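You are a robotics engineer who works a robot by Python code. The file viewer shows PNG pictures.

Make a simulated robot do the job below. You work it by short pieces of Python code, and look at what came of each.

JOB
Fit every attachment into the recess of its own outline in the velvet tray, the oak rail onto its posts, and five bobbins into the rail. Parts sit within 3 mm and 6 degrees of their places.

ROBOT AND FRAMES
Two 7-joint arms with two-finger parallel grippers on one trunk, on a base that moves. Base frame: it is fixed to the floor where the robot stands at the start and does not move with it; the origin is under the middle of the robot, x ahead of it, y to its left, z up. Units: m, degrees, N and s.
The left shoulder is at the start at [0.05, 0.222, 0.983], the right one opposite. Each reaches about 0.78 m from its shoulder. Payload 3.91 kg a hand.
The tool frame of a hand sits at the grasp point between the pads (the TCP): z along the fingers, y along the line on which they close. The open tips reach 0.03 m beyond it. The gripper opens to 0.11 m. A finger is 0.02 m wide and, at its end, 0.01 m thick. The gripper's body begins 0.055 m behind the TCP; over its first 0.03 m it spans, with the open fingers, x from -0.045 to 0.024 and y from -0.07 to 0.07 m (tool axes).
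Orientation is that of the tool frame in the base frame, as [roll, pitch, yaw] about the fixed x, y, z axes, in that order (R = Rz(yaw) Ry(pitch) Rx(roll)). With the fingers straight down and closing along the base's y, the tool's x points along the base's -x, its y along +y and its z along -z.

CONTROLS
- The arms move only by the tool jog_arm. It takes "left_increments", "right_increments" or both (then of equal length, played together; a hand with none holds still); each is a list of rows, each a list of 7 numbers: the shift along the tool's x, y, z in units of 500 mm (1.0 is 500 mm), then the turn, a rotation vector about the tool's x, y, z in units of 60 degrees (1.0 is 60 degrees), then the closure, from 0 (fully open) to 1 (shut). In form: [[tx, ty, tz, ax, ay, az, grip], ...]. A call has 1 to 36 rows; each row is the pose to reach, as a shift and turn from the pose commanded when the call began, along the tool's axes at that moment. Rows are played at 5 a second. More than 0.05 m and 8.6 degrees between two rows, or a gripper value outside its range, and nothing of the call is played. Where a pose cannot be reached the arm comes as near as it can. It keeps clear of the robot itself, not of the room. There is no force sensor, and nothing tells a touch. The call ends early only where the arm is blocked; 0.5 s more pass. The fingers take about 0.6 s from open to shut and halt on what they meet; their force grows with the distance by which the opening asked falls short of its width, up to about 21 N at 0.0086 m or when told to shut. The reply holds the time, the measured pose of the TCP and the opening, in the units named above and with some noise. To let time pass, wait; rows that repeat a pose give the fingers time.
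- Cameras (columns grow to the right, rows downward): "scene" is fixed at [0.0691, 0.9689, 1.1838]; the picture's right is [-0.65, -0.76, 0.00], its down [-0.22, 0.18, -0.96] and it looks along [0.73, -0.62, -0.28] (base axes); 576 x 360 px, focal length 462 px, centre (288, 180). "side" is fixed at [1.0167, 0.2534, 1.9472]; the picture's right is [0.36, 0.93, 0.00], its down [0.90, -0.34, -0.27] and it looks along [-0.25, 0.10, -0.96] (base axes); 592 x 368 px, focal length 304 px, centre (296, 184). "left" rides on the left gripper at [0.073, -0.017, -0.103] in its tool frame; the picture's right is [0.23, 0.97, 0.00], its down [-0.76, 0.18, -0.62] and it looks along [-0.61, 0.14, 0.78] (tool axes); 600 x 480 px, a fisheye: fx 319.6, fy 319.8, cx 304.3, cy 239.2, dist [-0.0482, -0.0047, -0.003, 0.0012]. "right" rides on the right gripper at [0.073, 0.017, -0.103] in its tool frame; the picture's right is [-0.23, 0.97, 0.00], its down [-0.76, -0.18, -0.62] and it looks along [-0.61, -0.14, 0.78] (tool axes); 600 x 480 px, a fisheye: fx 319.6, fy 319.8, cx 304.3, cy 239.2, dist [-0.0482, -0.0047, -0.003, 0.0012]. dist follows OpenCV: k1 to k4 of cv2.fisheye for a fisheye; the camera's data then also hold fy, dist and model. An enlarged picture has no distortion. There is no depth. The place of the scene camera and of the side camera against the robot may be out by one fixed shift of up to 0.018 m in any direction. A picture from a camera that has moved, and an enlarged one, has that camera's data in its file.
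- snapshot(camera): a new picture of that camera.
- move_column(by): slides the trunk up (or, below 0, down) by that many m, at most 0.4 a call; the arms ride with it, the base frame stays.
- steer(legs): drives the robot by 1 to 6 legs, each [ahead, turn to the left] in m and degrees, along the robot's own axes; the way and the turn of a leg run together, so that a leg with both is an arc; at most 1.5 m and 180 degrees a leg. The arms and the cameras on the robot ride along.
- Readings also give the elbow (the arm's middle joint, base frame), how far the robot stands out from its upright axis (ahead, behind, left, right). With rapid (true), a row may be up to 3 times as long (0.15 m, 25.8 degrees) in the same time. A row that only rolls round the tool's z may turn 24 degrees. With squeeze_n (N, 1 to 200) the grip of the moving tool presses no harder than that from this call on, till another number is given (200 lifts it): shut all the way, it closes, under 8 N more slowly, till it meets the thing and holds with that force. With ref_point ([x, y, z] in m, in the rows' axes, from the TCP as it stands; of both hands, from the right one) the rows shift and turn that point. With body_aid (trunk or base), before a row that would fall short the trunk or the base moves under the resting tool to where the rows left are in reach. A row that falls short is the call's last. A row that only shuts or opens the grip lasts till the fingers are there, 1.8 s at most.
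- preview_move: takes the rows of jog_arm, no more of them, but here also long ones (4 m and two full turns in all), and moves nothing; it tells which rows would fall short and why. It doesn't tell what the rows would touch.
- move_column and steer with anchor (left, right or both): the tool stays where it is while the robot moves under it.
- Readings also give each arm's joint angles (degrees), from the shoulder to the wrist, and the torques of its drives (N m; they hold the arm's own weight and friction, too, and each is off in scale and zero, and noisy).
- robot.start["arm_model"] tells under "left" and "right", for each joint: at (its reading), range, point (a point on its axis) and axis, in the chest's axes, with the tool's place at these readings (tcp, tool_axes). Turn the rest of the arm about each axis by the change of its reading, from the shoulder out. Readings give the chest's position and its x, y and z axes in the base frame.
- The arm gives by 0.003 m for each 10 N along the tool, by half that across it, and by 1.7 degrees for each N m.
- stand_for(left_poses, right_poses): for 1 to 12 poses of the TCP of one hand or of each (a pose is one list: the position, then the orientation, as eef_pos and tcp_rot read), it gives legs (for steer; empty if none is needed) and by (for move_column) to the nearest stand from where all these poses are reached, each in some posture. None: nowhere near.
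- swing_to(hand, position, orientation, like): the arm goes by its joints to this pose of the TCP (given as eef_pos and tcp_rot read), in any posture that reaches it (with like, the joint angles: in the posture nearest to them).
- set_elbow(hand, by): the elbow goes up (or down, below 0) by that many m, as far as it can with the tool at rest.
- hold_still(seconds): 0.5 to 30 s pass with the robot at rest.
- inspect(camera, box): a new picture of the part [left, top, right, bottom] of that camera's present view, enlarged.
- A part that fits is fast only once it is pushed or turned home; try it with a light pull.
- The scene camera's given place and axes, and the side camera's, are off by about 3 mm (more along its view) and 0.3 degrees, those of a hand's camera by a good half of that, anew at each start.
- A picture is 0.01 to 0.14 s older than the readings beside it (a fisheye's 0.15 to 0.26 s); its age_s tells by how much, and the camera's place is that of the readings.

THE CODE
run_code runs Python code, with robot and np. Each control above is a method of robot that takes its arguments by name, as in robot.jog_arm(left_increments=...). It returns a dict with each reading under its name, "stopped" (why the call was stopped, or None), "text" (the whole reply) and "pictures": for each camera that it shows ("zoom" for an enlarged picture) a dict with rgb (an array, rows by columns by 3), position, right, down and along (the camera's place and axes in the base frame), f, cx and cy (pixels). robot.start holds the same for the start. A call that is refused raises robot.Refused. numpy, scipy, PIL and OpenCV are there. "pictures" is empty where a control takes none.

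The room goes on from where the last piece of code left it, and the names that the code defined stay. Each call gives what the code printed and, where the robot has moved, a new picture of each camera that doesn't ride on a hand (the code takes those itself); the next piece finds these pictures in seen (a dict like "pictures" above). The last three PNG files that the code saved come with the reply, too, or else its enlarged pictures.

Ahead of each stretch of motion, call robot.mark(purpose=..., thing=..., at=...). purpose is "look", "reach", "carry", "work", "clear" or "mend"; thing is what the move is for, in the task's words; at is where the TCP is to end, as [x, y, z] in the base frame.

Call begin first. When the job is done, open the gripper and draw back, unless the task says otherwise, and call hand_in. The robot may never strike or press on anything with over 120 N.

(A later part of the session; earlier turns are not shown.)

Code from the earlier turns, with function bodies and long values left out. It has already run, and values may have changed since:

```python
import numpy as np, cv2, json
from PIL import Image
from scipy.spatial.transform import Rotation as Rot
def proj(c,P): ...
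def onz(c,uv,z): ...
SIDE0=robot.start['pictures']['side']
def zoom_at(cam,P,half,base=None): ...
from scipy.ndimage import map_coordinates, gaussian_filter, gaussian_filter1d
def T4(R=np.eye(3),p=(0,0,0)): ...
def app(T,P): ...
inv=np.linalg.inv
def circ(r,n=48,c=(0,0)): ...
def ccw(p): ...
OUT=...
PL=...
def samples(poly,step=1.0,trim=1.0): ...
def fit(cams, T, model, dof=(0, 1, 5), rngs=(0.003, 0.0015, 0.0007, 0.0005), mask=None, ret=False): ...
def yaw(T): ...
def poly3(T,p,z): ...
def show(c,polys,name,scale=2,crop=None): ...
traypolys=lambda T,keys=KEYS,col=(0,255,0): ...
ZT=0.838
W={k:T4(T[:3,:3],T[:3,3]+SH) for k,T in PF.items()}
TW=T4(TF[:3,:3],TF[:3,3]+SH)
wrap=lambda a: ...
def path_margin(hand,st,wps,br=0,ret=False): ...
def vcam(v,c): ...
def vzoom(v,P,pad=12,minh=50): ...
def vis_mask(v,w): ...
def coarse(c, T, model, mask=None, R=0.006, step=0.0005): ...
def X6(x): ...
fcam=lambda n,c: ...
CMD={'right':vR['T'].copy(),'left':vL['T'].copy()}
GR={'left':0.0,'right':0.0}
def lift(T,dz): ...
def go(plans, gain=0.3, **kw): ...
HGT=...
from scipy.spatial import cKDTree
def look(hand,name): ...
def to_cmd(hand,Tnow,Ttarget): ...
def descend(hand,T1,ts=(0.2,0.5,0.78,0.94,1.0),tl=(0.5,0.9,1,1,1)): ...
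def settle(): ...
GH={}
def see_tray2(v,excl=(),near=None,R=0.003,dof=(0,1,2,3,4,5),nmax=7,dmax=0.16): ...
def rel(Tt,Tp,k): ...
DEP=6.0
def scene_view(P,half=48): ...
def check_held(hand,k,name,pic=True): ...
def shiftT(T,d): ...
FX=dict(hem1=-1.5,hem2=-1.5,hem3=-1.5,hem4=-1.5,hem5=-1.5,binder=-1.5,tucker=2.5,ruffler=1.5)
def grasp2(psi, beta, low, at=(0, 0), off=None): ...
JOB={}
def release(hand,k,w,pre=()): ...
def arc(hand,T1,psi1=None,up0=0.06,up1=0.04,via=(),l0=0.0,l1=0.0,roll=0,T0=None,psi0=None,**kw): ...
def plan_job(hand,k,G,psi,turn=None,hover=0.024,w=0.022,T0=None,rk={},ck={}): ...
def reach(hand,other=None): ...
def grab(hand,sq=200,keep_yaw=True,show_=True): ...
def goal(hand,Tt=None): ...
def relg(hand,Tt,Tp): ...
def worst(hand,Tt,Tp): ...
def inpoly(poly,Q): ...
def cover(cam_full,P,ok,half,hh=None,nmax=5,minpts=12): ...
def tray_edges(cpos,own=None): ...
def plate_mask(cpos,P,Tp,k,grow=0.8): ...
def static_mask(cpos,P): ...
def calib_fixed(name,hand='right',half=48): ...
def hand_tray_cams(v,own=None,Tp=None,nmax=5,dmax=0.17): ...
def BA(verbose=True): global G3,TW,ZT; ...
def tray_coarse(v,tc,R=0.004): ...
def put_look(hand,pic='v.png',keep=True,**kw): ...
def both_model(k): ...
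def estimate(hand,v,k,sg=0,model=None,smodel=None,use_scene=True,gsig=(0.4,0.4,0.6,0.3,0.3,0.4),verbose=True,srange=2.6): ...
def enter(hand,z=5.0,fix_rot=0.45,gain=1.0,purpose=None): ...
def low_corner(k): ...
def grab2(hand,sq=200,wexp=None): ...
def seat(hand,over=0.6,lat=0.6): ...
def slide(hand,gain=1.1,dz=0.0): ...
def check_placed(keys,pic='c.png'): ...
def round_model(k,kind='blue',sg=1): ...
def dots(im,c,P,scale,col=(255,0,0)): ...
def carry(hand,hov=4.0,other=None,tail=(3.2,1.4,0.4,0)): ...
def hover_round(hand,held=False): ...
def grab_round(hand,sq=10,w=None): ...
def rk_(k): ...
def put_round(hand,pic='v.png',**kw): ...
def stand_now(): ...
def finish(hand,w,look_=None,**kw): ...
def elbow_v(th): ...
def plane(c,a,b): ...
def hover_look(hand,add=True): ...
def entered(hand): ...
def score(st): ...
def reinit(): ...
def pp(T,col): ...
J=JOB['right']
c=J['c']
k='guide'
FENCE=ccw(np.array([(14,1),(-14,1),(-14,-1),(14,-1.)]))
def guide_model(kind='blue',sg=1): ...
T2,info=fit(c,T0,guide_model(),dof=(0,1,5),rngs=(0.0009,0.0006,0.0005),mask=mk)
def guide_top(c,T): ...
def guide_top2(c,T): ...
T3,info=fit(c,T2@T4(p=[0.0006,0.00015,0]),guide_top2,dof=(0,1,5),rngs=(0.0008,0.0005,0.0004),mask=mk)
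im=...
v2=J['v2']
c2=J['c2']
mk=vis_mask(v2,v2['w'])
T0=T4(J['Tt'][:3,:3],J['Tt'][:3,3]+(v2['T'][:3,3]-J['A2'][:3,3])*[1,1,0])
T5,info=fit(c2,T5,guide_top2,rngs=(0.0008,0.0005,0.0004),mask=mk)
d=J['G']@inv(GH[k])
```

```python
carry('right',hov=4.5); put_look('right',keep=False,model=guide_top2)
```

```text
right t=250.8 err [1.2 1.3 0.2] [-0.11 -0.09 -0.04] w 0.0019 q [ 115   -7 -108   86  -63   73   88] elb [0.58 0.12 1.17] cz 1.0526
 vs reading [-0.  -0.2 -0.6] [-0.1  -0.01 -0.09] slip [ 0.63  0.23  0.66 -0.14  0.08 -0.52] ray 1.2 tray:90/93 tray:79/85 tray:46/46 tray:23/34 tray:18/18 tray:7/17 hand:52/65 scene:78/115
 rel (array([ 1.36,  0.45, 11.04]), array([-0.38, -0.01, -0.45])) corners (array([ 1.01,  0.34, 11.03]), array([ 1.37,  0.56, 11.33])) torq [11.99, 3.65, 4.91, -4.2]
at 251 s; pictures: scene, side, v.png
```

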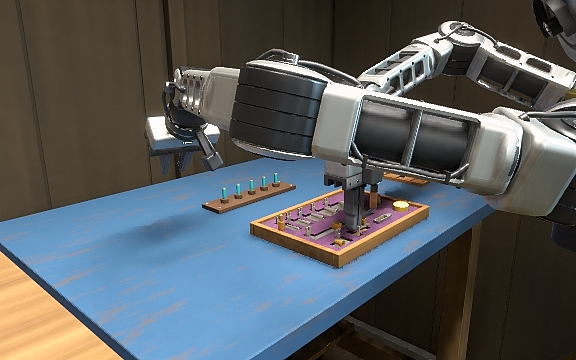

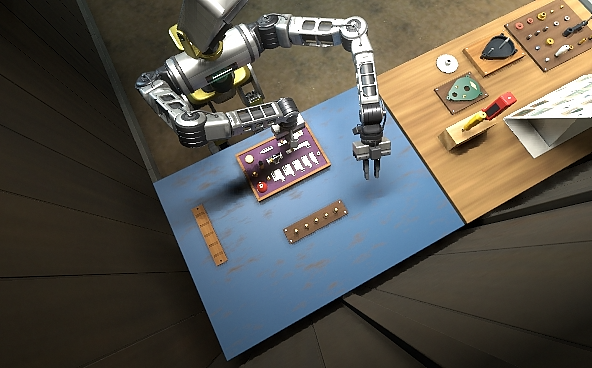

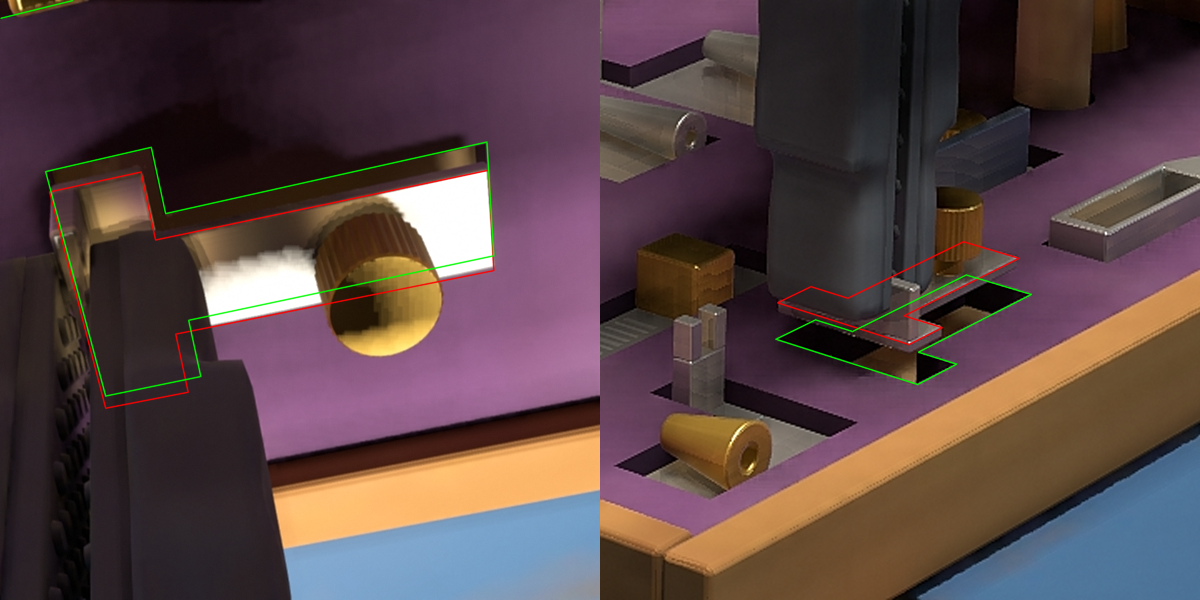

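```python
J=JOB['right']; v=J['vp']; k='guide'; Tn=v['T']@inv(GH[k]); print(relg('right',TW,Tn),relg('right',TW,J['Tp']))
cs=scene_view(poly3(Tn,OUT[k],2).mean(0))
def pp(T,col): return [(poly3(T,OUT[k],1.6),col),(poly3(T,OUT[k],0),col)]+traypolys(TW,[k])
u,w_=(proj(cs,app(Tn,[0,-0.014,0.0]))[0]*5).astype(int)
ims=[show(cs,pp(T_,col),None,5)[w_-220:w_+260,u-430:u+430] for T_,col in ((Tn,(0,255,255)),(J['Tp'],(255,0,0)))]+[show(cs,[],None,5)[w_-220:w_+260,u-430:u+430]]
Image.fromarray(np.vstack([np.hstack(ims[:2]),np.hstack([ims[2],ims[2]*0])])).save('v.png')
```

```text
(array([ 0.73,  0.22, 10.37]), array([-0.23, -0.09,  0.07])) (array([ 1.36,  0.45, 11.04]), array([-0.38, -0.01, -0.45]))
at 251 s; pictures: v.png
```

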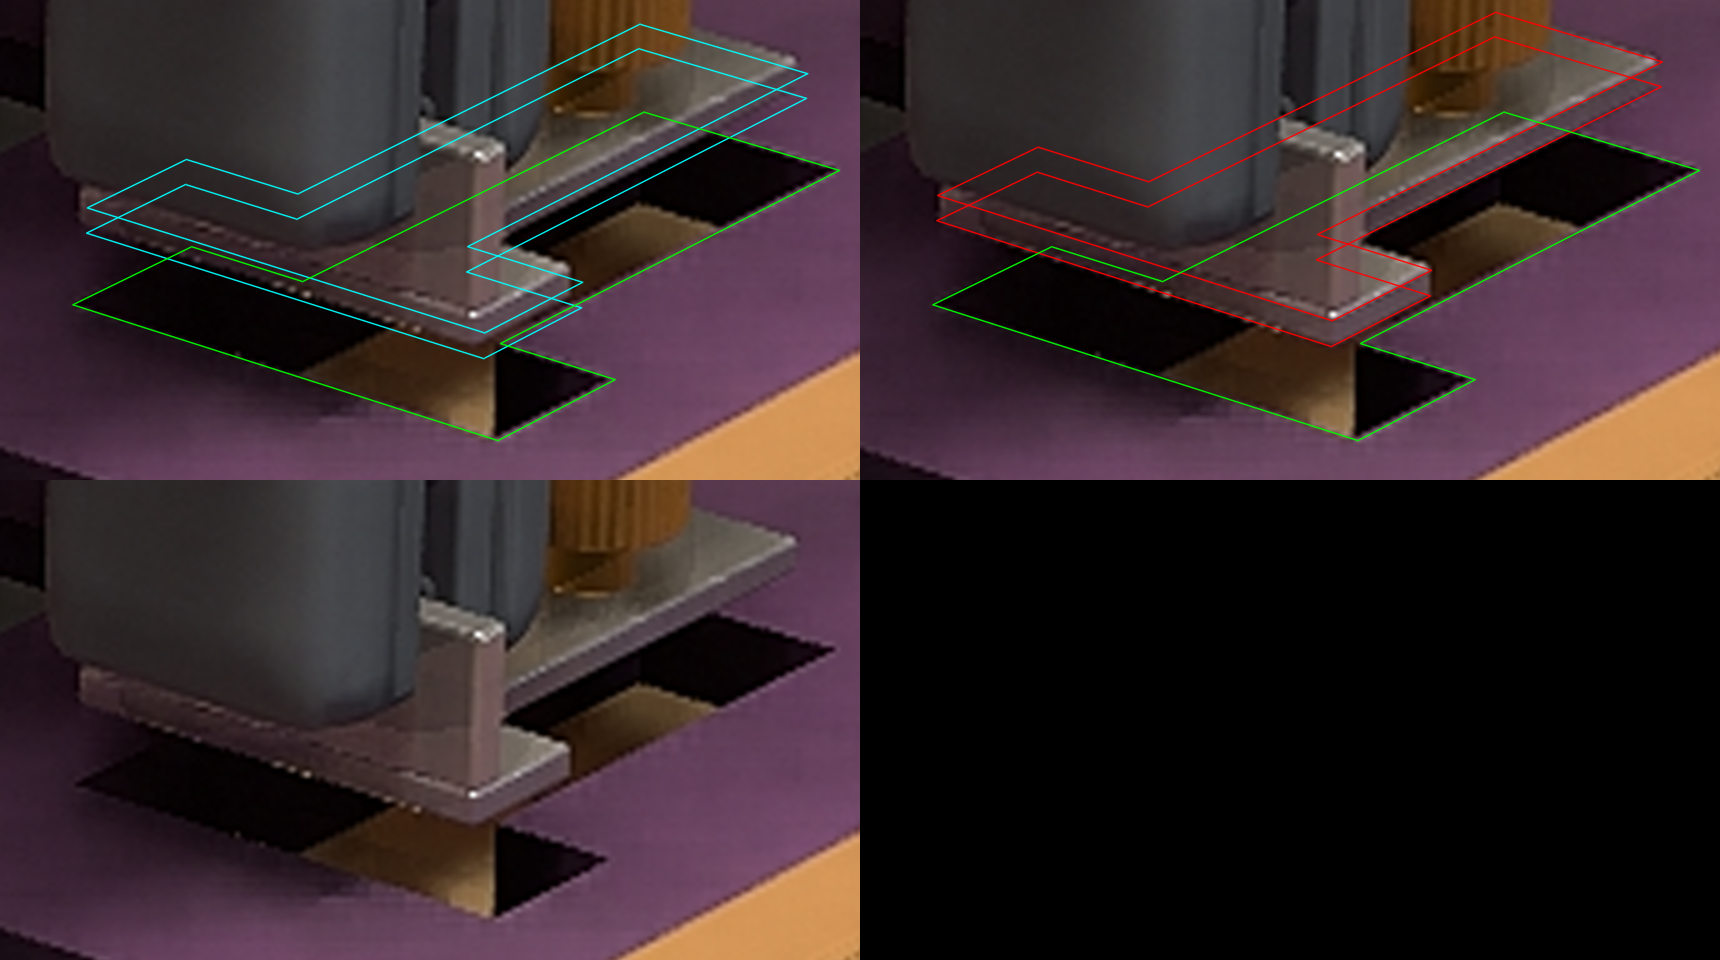

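```python
enter('right',z=4.8,gain=1.1,fix_rot=0.6); put_look('right',keep=False,model=guide_top2,srange=0.8); print(entered('right'))
```

```text
move [-1.3  -0.65 -6.34] [0. 0. 0.]
  right t=252.3 err [ 1.2 -1.2  0.8] [-0.11 -0.09 -0.14] w 0.0019 q [ 114   -7 -109   86  -64   72   88] elb [0.58 0.12 1.17] cz 1.0526
 vs reading [ 0.3  0.4 -0.5] [-0.08  0.01 -0.1 ] slip [-0.26  0.04  0.32  0.22 -0.04  0.42] ray 0.6 tray:91/95 tray:80/84 tray:45/45 tray:23/37 tray:19/19 tray:8/16 hand:50/65 scene:41/64
 rel (array([ 0.19, -0.48,  4.91]), array([-0.11, -0.09, -0.07])) corners (array([ 0.14, -0.49,  4.88]), array([ 0.19, -0.46,  5.  ])) torq [11.87, 2.79, 4.92, -4.1]
True
at 253 s; pictures: scene, side, v.png
```

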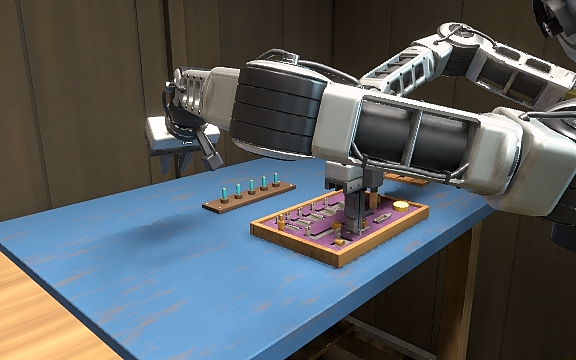

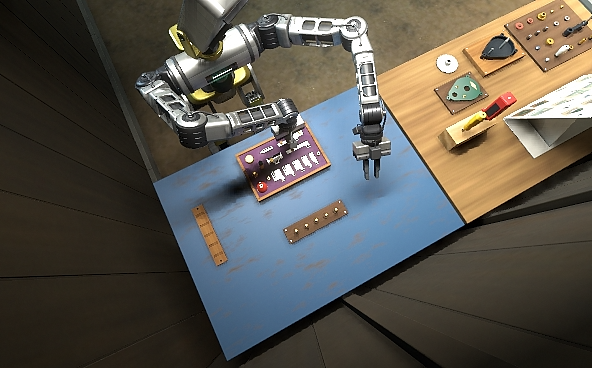

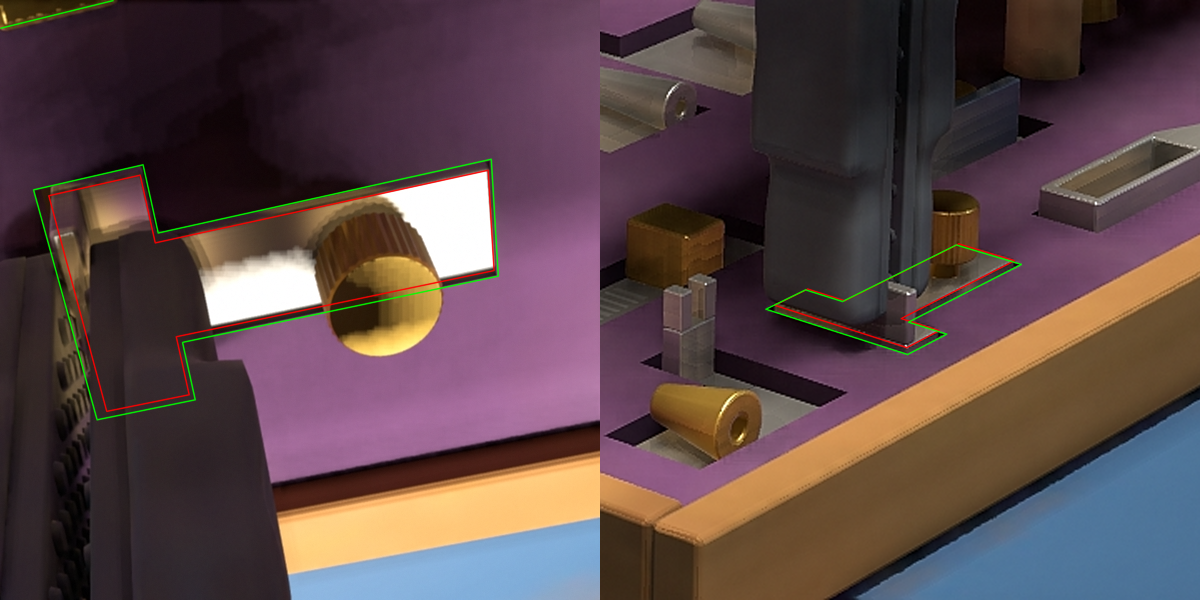

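```python
seat('right',over=-0.2); release('right','guide',0.012); settle()
k='rail'; print(OUT[k].tolist(),W[k][:3,3],yaw(W[k]))
P=W[k][:3,3]; ims=[]
RC=[fcam('side',zoom_at('side',app(W[k],[0,y,0.008])[0],24,base=fcam('side',SIDE0))) for y in (-0.065,0.065)]
SL=[ccw(np.array([(17,y+5),(-17,y+5),(-17,y-5),(17,y-5.)])) for y in (-80,-40,0,40,80)]
def railpolys(T,col=(255,0,0)): return [(poly3(T,OUT['rail'],8),col)]+[(poly3(T,s,8),col) for s in SL]+[(poly3(T,circ(3.5,24,(0,y)),8),col) for y in (-103.7,103.7)]
Image.fromarray(np.hstack([show(c,railpolys(W[k]),None,1.6) for c in RC])[:,:1990]).save('r.png'); print([c['rgb'].shape for c in RC])
```

```text
right t=253.7 err [1.4 1.  1. ] [-0.11 -0.09 -0.04] w 0.0019 q [ 114   -7 -109   86  -64   72   88] elb [0.58 0.12 1.17] cz 1.0526
  right t=254.2 err [1.6 0.9 0.9] [-0.1  -0.19 -0.04] w 0.012 q [ 114   -7 -109   86  -64   72   88] elb [0.58 0.12 1.17] cz 1.0526
[[21.0, 112.5], [-21.0, 112.5], [-21.0, -112.5], [21.0, -112.5]] [0.81   0.0033 0.8395] 97.05
[(368, 592, 3), (368, 592, 3)]
at 255 s; pictures: scene, side, r.png
```

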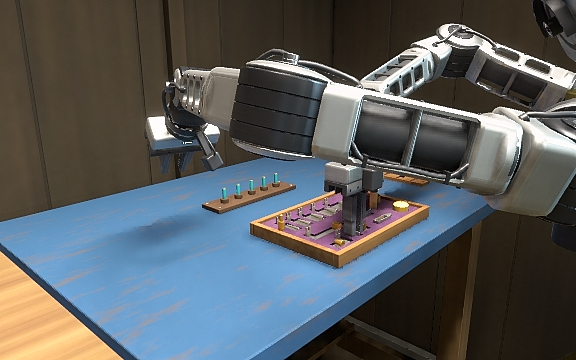

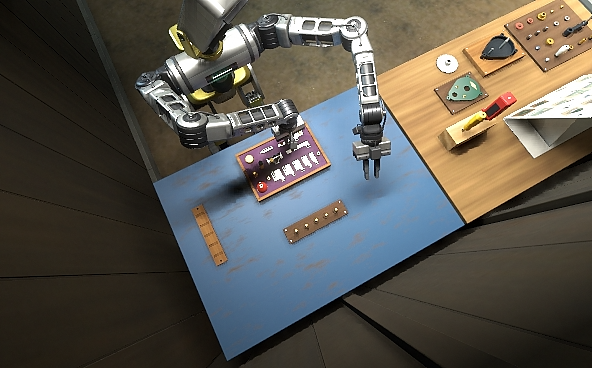

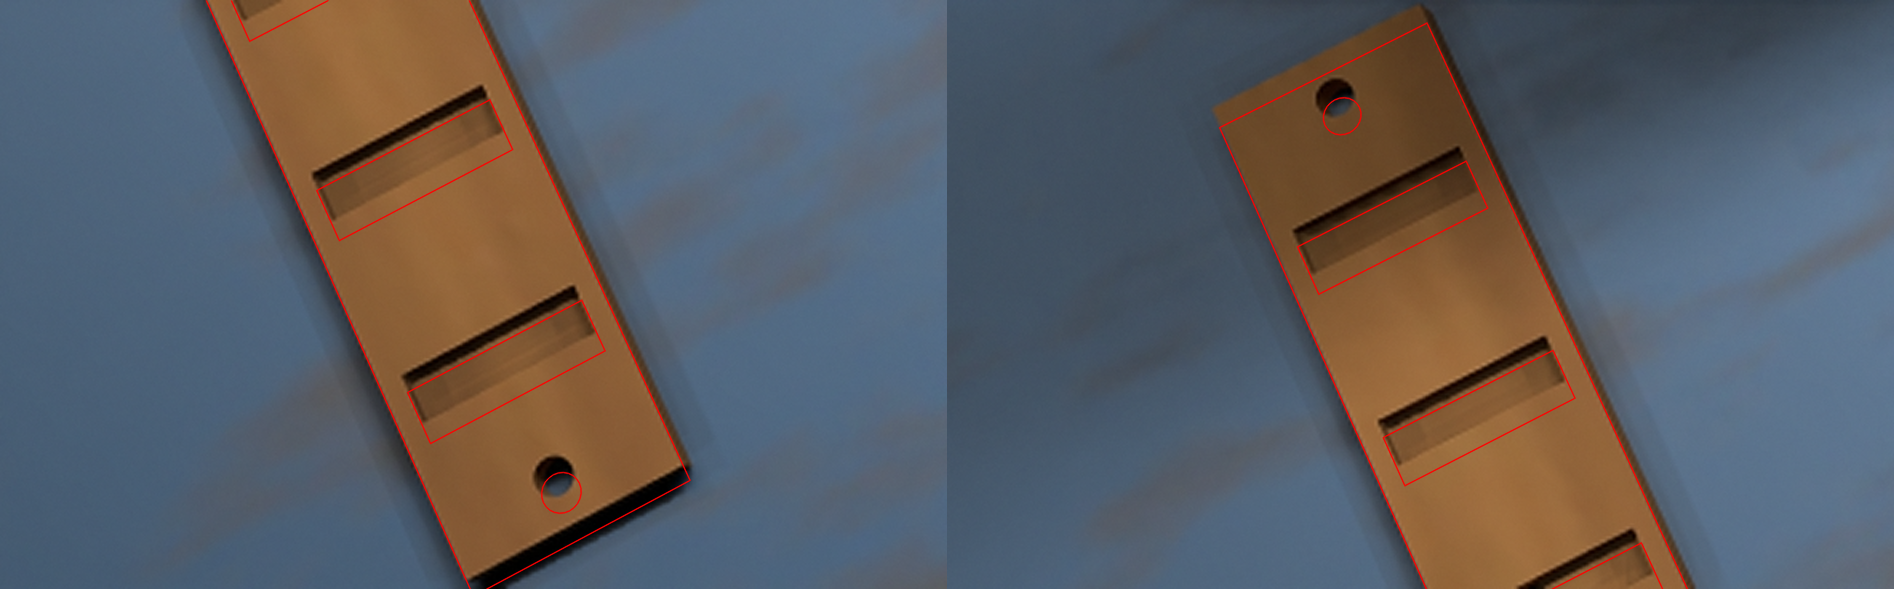

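```python
RP=dict(L=112.5,Wd=21.,hy=103.7,hr=3.5,sx=17.,sy=5.,pitch=40.)
def rail_shapes(p=None):
    p=p or RP; o=ccw(np.array([(p['Wd'],p['L']),(-p['Wd'],p['L']),(-p['Wd'],-p['L']),(p['Wd'],-p['L'])]))
    sl=[ccw(np.array([(p['sx'],y+p['sy']),(-p['sx'],y+p['sy']),(-p['sx'],y-p['sy']),(p['sx'],y-p['sy'])])) for y in np.arange(-2,3)*p['pitch']]
    return o,sl,[circ(p['hr'],24,(0,s*p['hy'])) for s in (-1,1)]
def railpolys(T,col=(255,0,0)):
    o,sl,ho=rail_shapes(); return [(poly3(T,q,8),col) for q in [o]+sl+ho]
def rail_pts():
    o,sl,ho=rail_shapes(); Ps=[];Ns=[];Is=[]
    for j,q in enumerate([o]+sl):
        P,N,I=samples(q,1.5 if j==0 else 1.0,1.5); Ps.append(P); Ns.append(N); Is.append(np.full(len(P),j))
    for j,(q,s) in enumerate(zip(ho,(-1,1))):
        Ps.append(q); Ns.append((q-[0,s*RP['hy']])/RP['hr']); Is.append(np.full(len(q),6+j))
    return np.vstack(Ps),np.vstack(Ns),np.concatenate(Is)
def rail_model(c,T):
    P,N,I=rail_pts(); return np.c_[P,np.full(len(P),8)]/1000,np.c_[N,np.zeros(len(N))],'red',np.where(I==0,-1,1)
T0=W['rail'].copy(); T0[2,3]=ZT; T0=T0@T4(p=[0,0.0034,0])
Tr,info,D,res=fit(RC,T0,rail_model,rngs=(0.001,0.0007,0.0005),ret=True); print(Tr[:3,3],yaw(Tr),info)
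def railres(D,res):
    P=np.vstack([d[1] for d in D if len(d[1])])*1000; N=np.vstack([d[5] for d in D if len(d[1])]); P0,N0,I0=rail_pts(); I=I0[cKDTree(P0).query(P[:,:2])[1]]
    for j in range(8):
        o=[]
        for nm,n in (('+x',(1,0)),('-x',(-1,0)),('+y',(0,1)),('-y',(0,-1))):
            m=(I==j)&(N[:,:2]@n>0.8); o.append('%s %5.2f(%d)'%(nm,-np.median(res[m]) if m.any() else np.nan,m.sum()))
        print(j,'  '.join(o))
railres(D,res)
Image.fromarray(np.hstack([show(c,railpolys(Tr),None,1.6) for c in RC])[:,:1990]).save('r.png')
```

```text
[0.8069 0.0031 0.8399] 97.00475927134256 n=743 inl=74% med=0.06mm
0 +x  0.02(140)  -x  0.00(140)  +y  0.84(27)  -y  0.26(27)
1 +x -0.23(8)  -x -0.20(8)  +y -0.07(32)  -y -0.59(32)
2 +x -0.18(8)  -x -0.23(8)  +y -0.07(32)  -y -0.57(32)
3 +x -0.36(8)  -x -0.25(3)  +y  0.00(21)  -y -0.62(9)
4 +x -0.31(8)  -x -0.16(8)  +y  0.01(32)  -y -0.65(32)
5 +x -0.29(8)  -x -0.19(8)  +y -0.00(32)  -y -0.64(32)
6 +x -0.04(5)  -x  0.01(5)  +y  0.01(5)  -y  0.02(5)
7 +x -0.03(5)  -x -0.09(5)  +y  0.62(5)  -y -0.57(5)
at 255 s; pictures: r.png
```

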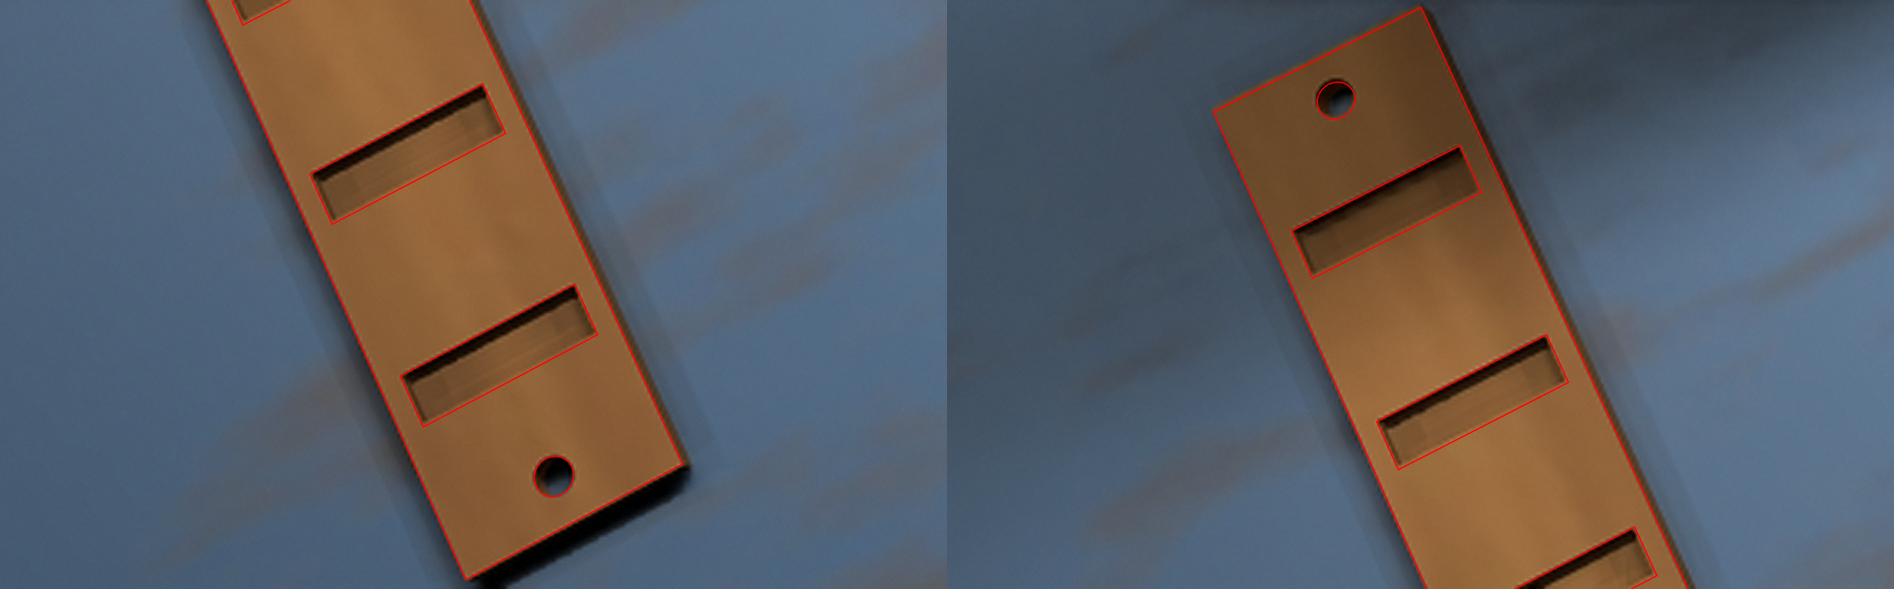

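```python
RP.update(L=113.,hy=104.,sx=16.8,sy=4.7); OUT['rail']=rail_shapes()[0]
Tr,info,D,res=fit(RC,Tr@T4(p=[0,0.0003,0]),rail_model,rngs=(0.0007,0.0005),ret=True); print(Tr[:3,3],yaw(Tr),info); W['rail']=Tr.copy()
st=stand_now(); print({k:HGT[k] for k in HGT},FX)
G=grasp2(90,0,3.4)
for t in (yaw(TW)-yaw(Tr),yaw(TW)-yaw(Tr)+180):
    plan_job('right','rail',G,yaw(Tr)+90-360,turn=t,hover=0.024,w=0.058,rk=dict(l0=0.03,up0=0.13,l1=0.01,up1=0.13),ck=dict(l0=0.03,up0=0.115,l1=0.06,up1=0.02))
    J=JOB['right']; P2=arc('right',lift(J['B'],0.018),J['psi']+J['turn'],T0=J['A'],psi0=J['psi'],**J['ck'])
    m,qs=path_margin('right',st,[J['A']]+P2+[J['B']],0,True); print(J['turn'],J['spin'],m,np.round(qs[0]).astype(int),np.round(qs[-1]).astype(int))
print(path_margin('right',st,J['P1'],0))
```

```text
[0.8066 0.003  0.8399] 97.00714903041138 n=725 inl=100% med=0.04mm
{'hem1': 21, 'hem2': 21, 'hem3': 21, 'hem4': 21, 'hem5': 21, 'tucker': 21, 'binder': 21, 'ruffler': 21, 'guide': 15, 'shuttle': 11, 'wax': 18, 'thimble': 24, 'case': 55, 'oil': 77, 'rail': 8} {'hem1': -1.0, 'hem2': -1.0, 'hem3': -1.0, 'hem4': -1.0, 'hem5': -1.0, 'binder': -1.0, 'tucker': 2.5, 'ruffler': 0.0}
reach 17 [-1, 31, 62, 81, 59, 67, 70, 103, 113, 135, 128, 118, 95, 74, 46, 26, 18]
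carry 17 [13, 44, 72, 90, 102, 110, 78, 28, 32, 30, 28, 26, 62, 56, 23, 3, -3] at put [2]
every row is in reach
-90.24792998991016 0.0 5.4653401144689155 [ 103   49 -108   78  -80   83   30] [ 104   -2 -102   68  -72   84  161]
reach 17 [-1, 31, 62, 81, 59, 67, 70, 103, 113, 135, 128, 118, 95, 74, 46, 26, 18]
carry 17 [13, 44, 72, 90, 102, 110, 115, 93, 29, 71, 28, 70, 62, 56, 23, 3, -3] at put [2]
every row is in reach
89.75207001008984 -180.0 5.465981836390199 [ 103   49 -108   78  -80   83   30] [ 104   -2 -102   68  -72   84  -19]
4.430768998343638
at 255 s; pictures: scene, side
```

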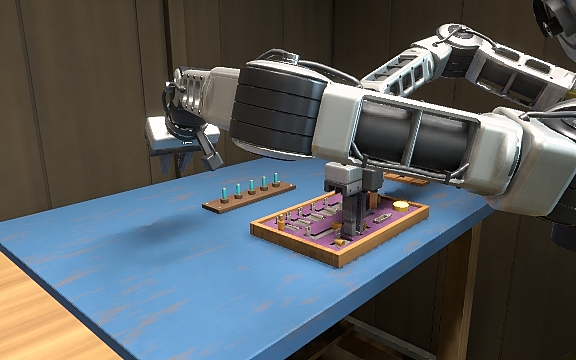

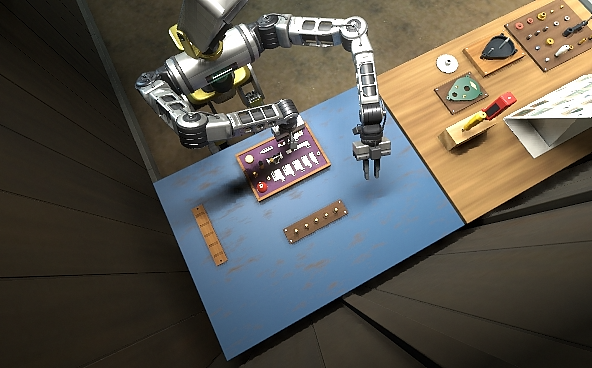

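```python
reach('right'); check_placed(['guide'])
J=JOB['right']; k='rail'; v=look('right','R_rail'); mk=vis_mask(v,v['w'])
c=vcam(v,vzoom(v,app(W[k],[[x,y,0.008] for x in (-0.021,0.021) for y in (-0.088,0.045)]),pad=5))
T,info,D,res=fit(c,W[k],rail_model,rngs=(0.002,0.001,0.0006),mask=mk,ret=True); print(((T[:3,3]-W[k][:3,3])*1000).round(2),wrap(yaw(T)-yaw(W[k])),info); railres(D,res)
J.update(v=v,T=T,c=c); J['im']=show(c,railpolys(T),None,1.5); Image.fromarray(J['im']).save('g.png')
```

```text
right t=258.6 err [-0.2 -1.1  1.9] [-0.1  -0.01 -0.11] w 0.0579 q [ 110   47 -115   76  -74   84   28] elb [ 0.56 -0.15  1.12] cz 1.0506
[-0.25 -0.19  0.  ] -0.10018995622584725 n=510 inl=98% med=0.09mm
0 +x  0.13(102)  -x  0.08(107)  +y   nan(0)  -y   nan(0)
1 +x -0.02(7)  -x  0.02(7)  +y -0.12(31)  -y  0.09(31)
2 +x -0.04(7)  -x  0.00(7)  +y -0.04(30)  -y -0.04(31)
3 +x  0.02(7)  -x -0.08(7)  +y  0.01(31)  -y -0.15(18)
4 +x  0.01(7)  -x -0.10(7)  +y  0.03(31)  -y -0.23(31)
5 +x   nan(0)  -x   nan(0)  +y   nan(0)  -y   nan(0)
6 +x -0.01(3)  -x -0.06(1)  +y -0.14(5)  -y   nan(0)
7 +x   nan(0)  -x   nan(0)  +y   nan(0)  -y   nan(0)
at 259 s; pictures: scene, side, c.png, g.png
```

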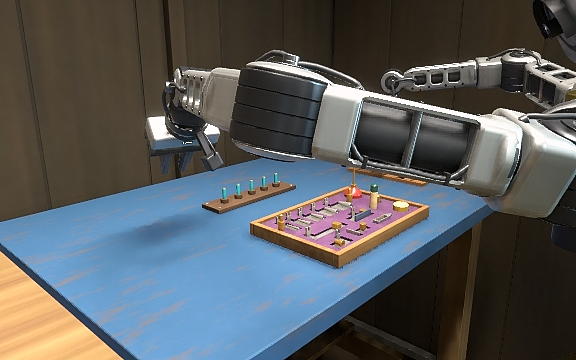

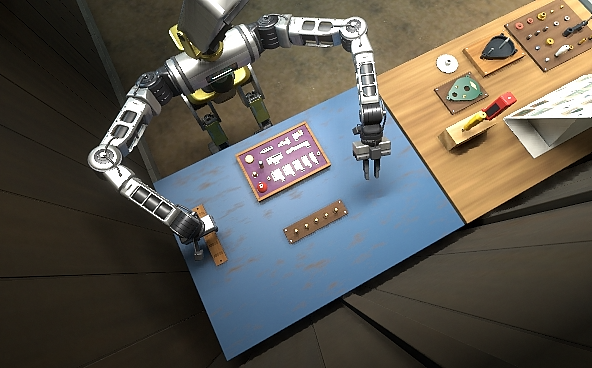

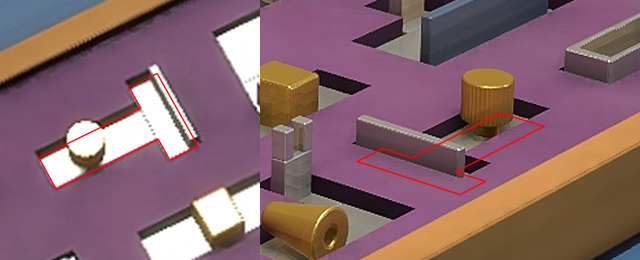

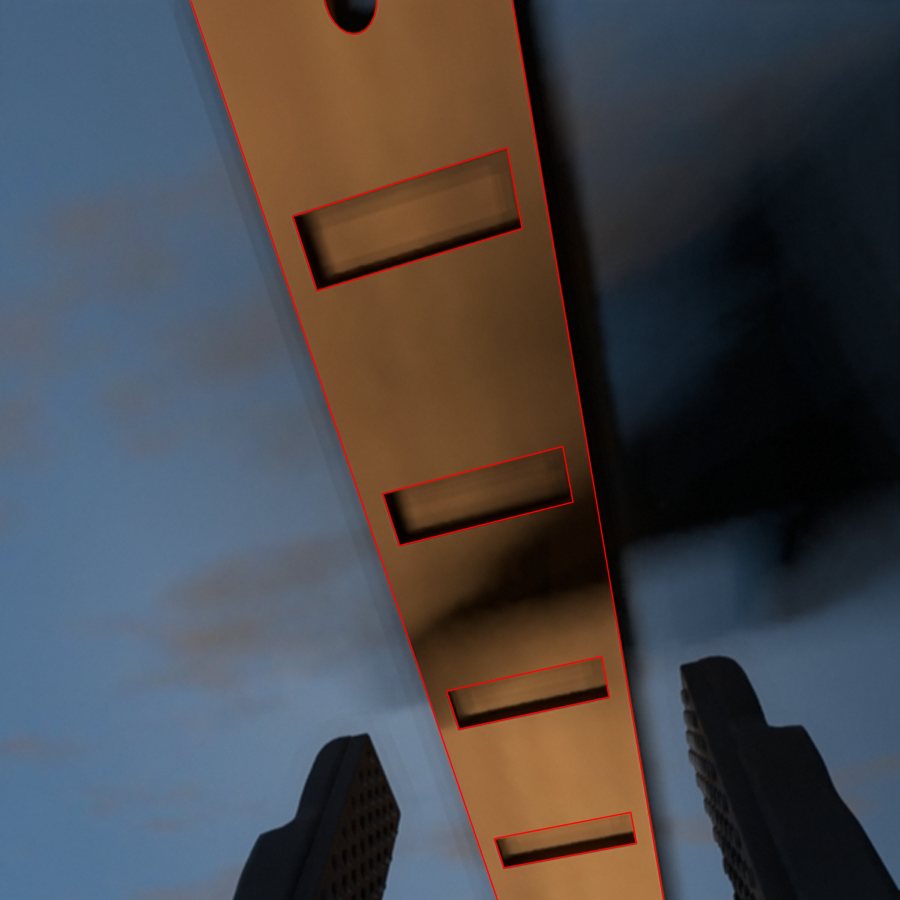

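```python
cT=fcam('side',zoom_at('side',TW[:3,3],52,base=fcam('side',SIDE0)))
Image.fromarray(show(cT,[],None,3.2)[:, 250:1650]).save('t.png')
POST=[np.array([43.3,127.2]),np.array([43.3,-80.6])]
ims=[];PC=[]
for p in POST:
    Pw=app(TW,np.r_[p,18]/1000)[0]; c1=fcam('side',zoom_at('side',Pw,30,base=fcam('side',SIDE0))); c2=scene_view(Pw); PC.append((c1,c2))
    pol=[(poly3(TW,circ(6,32,p),15),(0,255,0)),(poly3(TW,circ(6,32,p),0),(0,255,0)),(poly3(TW,circ(2.7,32,p),27),(0,255,255)),(poly3(TW,circ(2.7,32,p),15),(0,255,255)),(poly3(TW,circ(1.3,32,p),29),(255,0,0))]
    row=[]
    for c,s in ((c1,6),(c2,4.5)):
        u,w_=(proj(c,app(TW,np.r_[p,14]/1000))[0]*s).astype(int); row+= [np.pad(show(c,q,None,s),((300,300),(300,300),(0,0)))[w_+40:w_+560,u+100:u+500] for q in (pol,[])]
    ims.append(np.hstack(row))
Image.fromarray(np.vstack(ims)).save('p.png')
```

```text
at 259 s; pictures: t.png, p.png
```

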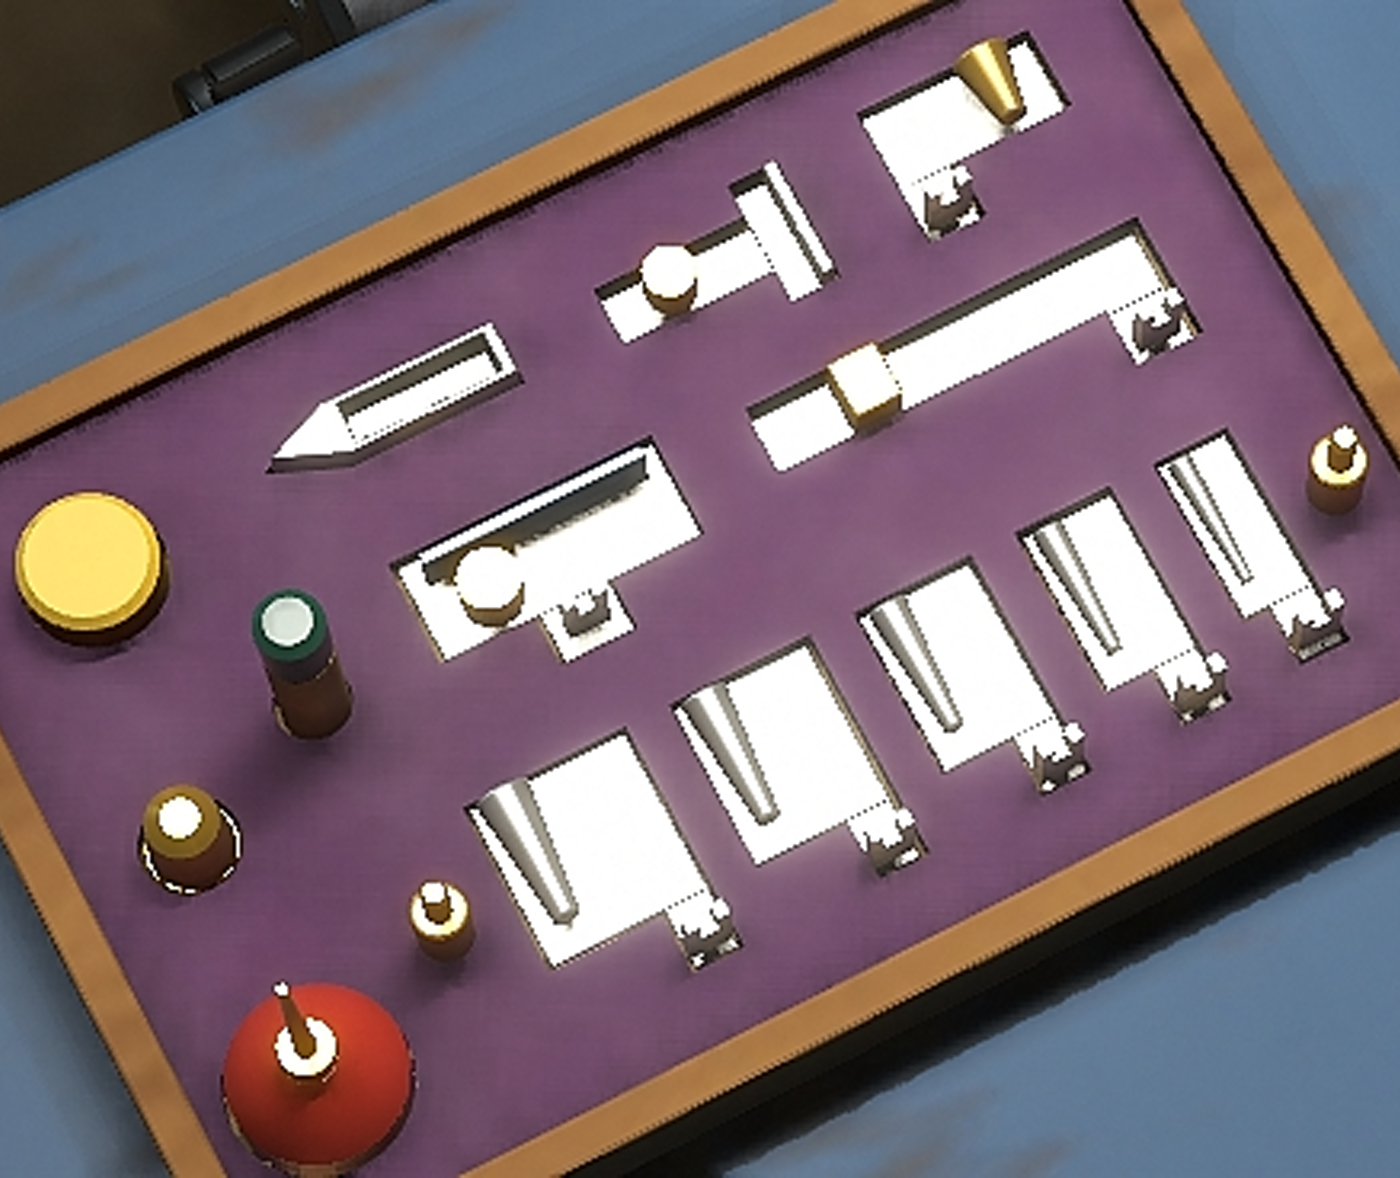

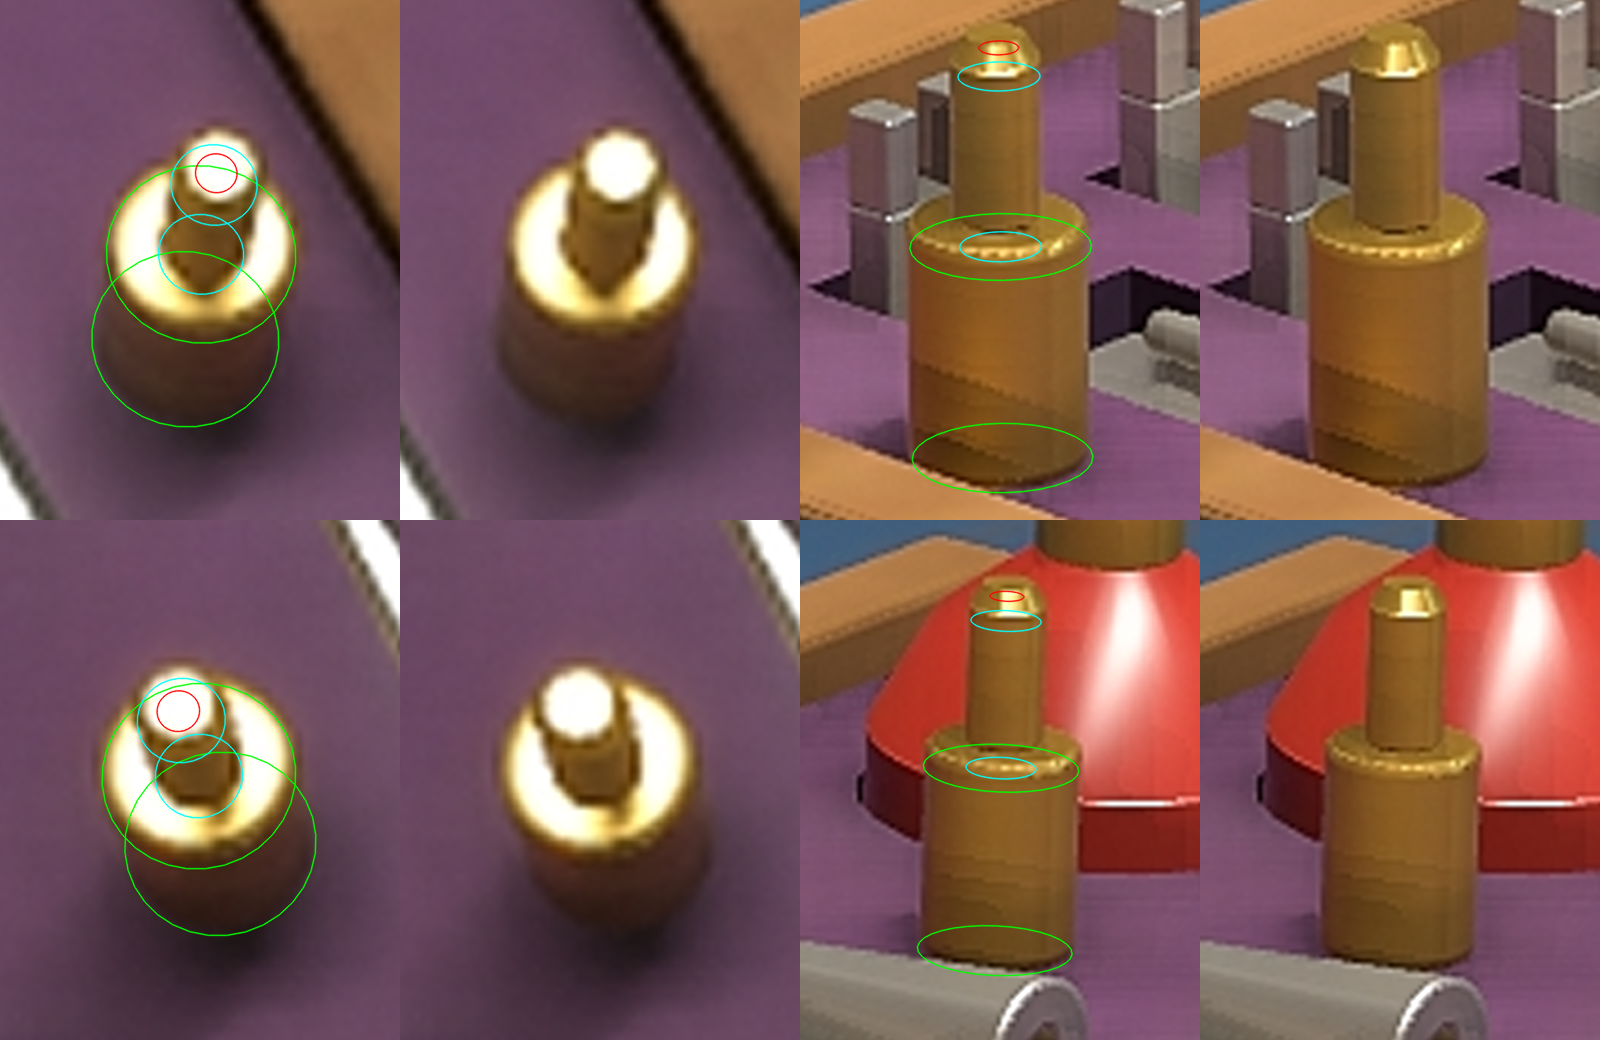

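```python
def blob(c,P,rad,thr=235):
    uv=proj(c,P)[0]; L=c['rgb'].astype(float).min(2); yy,xx=np.mgrid[:L.shape[0],:L.shape[1]]; w=np.clip((L-150)/80,0,1)*(np.hypot(xx+.5-uv[0],yy+.5-uv[1])<rad)
    return np.array([(w*(xx+.5)).sum(),(w*(yy+.5)).sum()])/w.sum()
def sil(c,p,r,zs,rng=0.0008):
    o=app(inv(TW),c['position'])[0]*1000; a0=np.arctan2(o[1]-p[1],o[0]-p[0]); out=[]
    for s in (-1,1):
        n=np.array([np.cos(a0+s*np.pi/2),np.sin(a0+s*np.pi/2),0]); P=app(TW,np.array([np.r_[p,z]+n*r for z in zs])/1000)
        F=gaussian_filter(c['rgb'].astype(float),(0.6,0.6,0)); ss=np.arange(-1.2,1.21,0.04); e=[]
        for q in P:
            uv=proj(c,q+np.outer(ss/1000,TW[:3,:3]@n))-0.5; pr=np.stack([map_coordinates(F[...,i],[uv[:,1],uv[:,0]],order=1) for i in range(3)],1)
            g=gaussian_filter1d(np.linalg.norm(np.gradient(pr,axis=0),axis=1),3); e.append(ss[g.argmax()])
        out.append(np.median(e))
    return (out[1]-out[0])/2,r+(out[0]+out[1])/2,n[:2]
NP=[]
for p,(c1,c2) in zip(POST,PC):
    d1,r1,n=sil(c2,p,3,np.arange(18,27,1.)); d2,r2,_=sil(c2,p,6,np.arange(2,14,1.)); print('scene',round(d1,2),round(r1,2),round(d2,2),round(r2,2),n.round(2))
    uv=blob(c1,app(TW,np.r_[p,30]/1000),7.5)
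    for zt in (29.5,30,30.5):
        q=app(inv(TW),onz(c1,uv,app(TW,np.r_[p,zt]/1000)[0,2]))[0]*1000; print('  top',zt,q[:2].round(2),'along n',((q[:2]-p)@n).round(2))
    u2=proj(c2,app(TW,np.array([np.r_[p+n*d1,z] for z in (15,16,17,29,30,31)])/1000)); NP.append(p+n*(d1+d2)/2)
ims=[]
for p,(c1,c2) in zip(NP,PC):
    pol=[(poly3(TW,circ(6,32,p),16.5),(0,255,0)),(poly3(TW,circ(6,32,p),0),(0,255,0)),(poly3(TW,circ(3,32,p),28),(0,255,255)),(poly3(TW,circ(3,32,p),16.5),(0,255,255)),(poly3(TW,circ(1.8,32,p),30),(255,0,0))]
    for c,s in ((c1,6),(c2,4.5)):
        u,w_=(proj(c,app(TW,np.r_[p,14]/1000))[0]*s).astype(int); ims.append(np.pad(show(c,pol,None,s),((300,300),(300,300),(0,0)))[w_+30:w_+560,u+100:u+500])
Image.fromarray(np.hstack(ims)).save('p.png'); print(NP)
```

```text
scene -0.32 2.96 -0.19 5.97 [-0.72 -0.69]
  top 29.5 [ 43.18 127.46] along n -0.09
  top 30 [ 43.34 127.34] along n -0.12
  top 30.5 [ 43.49 127.21] along n -0.15
scene 0.14 3.02 0.09 5.97 [-0.82 -0.57]
  top 29.5 [ 43.09 -80.38] along n 0.05
  top 30 [ 43.24 -80.4 ] along n -0.07
  top 30.5 [ 43.4  -80.43] along n -0.18
[array([ 43.4843, 127.3762]), array([ 43.2056, -80.6657])]
at 259 s; pictures: p.png
```

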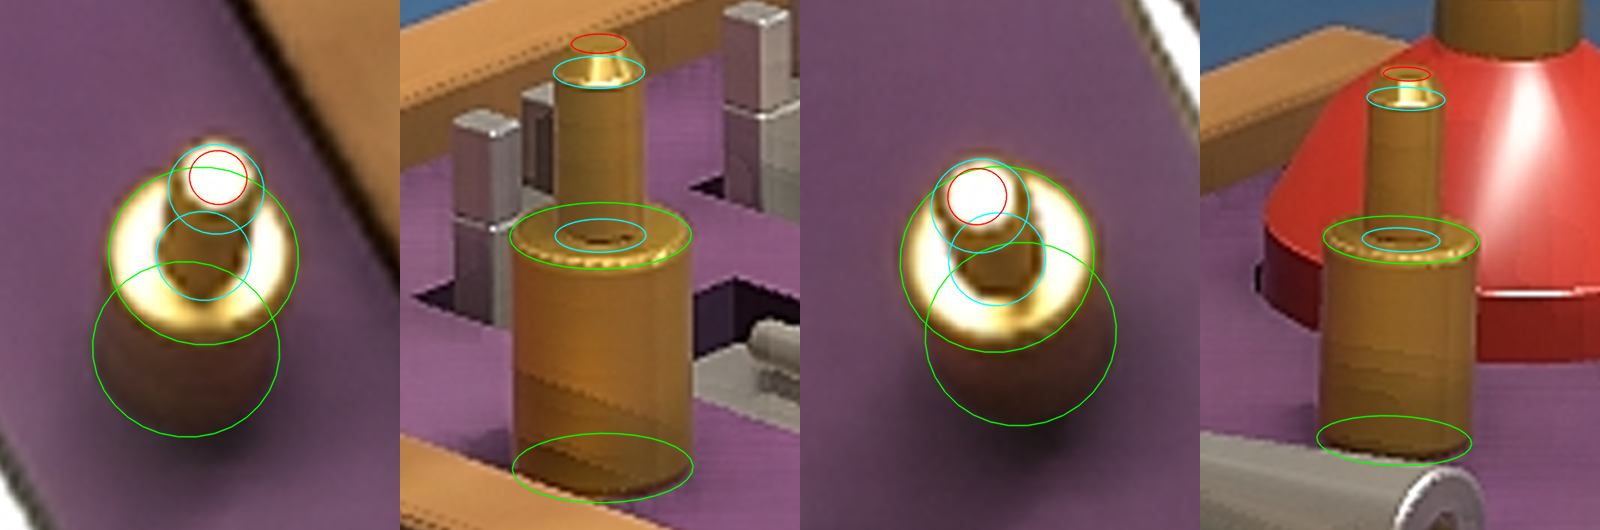

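```python
POST=[np.array([43.33,127.4]),np.array([43.27,-80.6])]; PL['rail']=(43.3,23.4); ZR=17.0
def place_pose(k,TWx=None): return (TW if TWx is None else TWx)@T4(p=np.r_[PL[k],-DEP if k!='rail' else ZR]/1000)
J=JOB['right']; k='rail'; v=J['v']; T=T4(W[k][:3,:3],J['T'][:3,3]); A=T@J['G']; Ac=to_cmd('right',v['T'],A)
print('move',((Ac[:3,3]-CMD['right'][:3,3])*1000).round(1),np.degrees(Rot.from_matrix(Ac[:3,:3]@CMD['right'][:3,:3].T).as_rotvec()).round(2)); Ac[:3,:3]=CMD['right'][:3,:3]
P=descend('right',Ac); go({'right':(P+[Ac,Ac],[GR['right']]*(len(P)+1)+[1.0])},squeeze_n=20); settle()
v2=look('right','R_rail_held'); mk=vis_mask(v2,v2['w']); T0=T4(T[:3,:3],T[:3,3]+(v2['T'][:3,3]-A[:3,3])*[1,1,0])
c=vcam(v2,vzoom(v2,app(T0,[[x,y,0.008] for x in (-0.021,0.021) for y in (-0.088,0.045)]),pad=5))
T3,info,D,res=fit(c,T0,rail_model,rngs=(0.0015,0.001,0.0006),mask=mk,ret=True); GH[k]=inv(T3)@v2['T']; d=J['G']@inv(GH[k])
print('in hand',(d[:3,3]*1000).round(2),np.degrees(Rot.from_matrix(d[:3,:3]).as_rotvec()).round(2),info,v2['w'],low_corner(k))
T4_,info=fit(c,T3,rail_model,dof=(0,1,2,3,4,5),rngs=(0.0006,0.0005),mask=mk); d=inv(T3)@T4_; print('6dof',(d[:3,3]*1000).round(2),np.degrees(Rot.from_matrix(d[:3,:3]).as_rotvec()).round(2),info)
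J.update(v2=v2,T3=T3,T6=T4_); Image.fromarray(show(c,railpolys(T3),None,1.5)).save('g.png')
```

```text
move [  0.5   0.4 -25.2] [0.07 0.07 0.1 ]
  right t=261.1 err [ 1.8 -1.  -0.1] [-0.09 -0.11 -0.11] w 0.0417 q [ 107   47 -116   76  -76   80   29] elb [ 0.57 -0.15  1.1 ] cz 1.0506
in hand [-0.05  0.82  0.91] [ 0.08 -0.02 -0.01] n=380 inl=100% med=0.05mm 0.0417 2.48
6dof [-0.   -0.02  0.16] [ 0.03 -0.27  0.01] n=379 inl=100% med=0.04mm
at 262 s; pictures: scene, side, g.png
```

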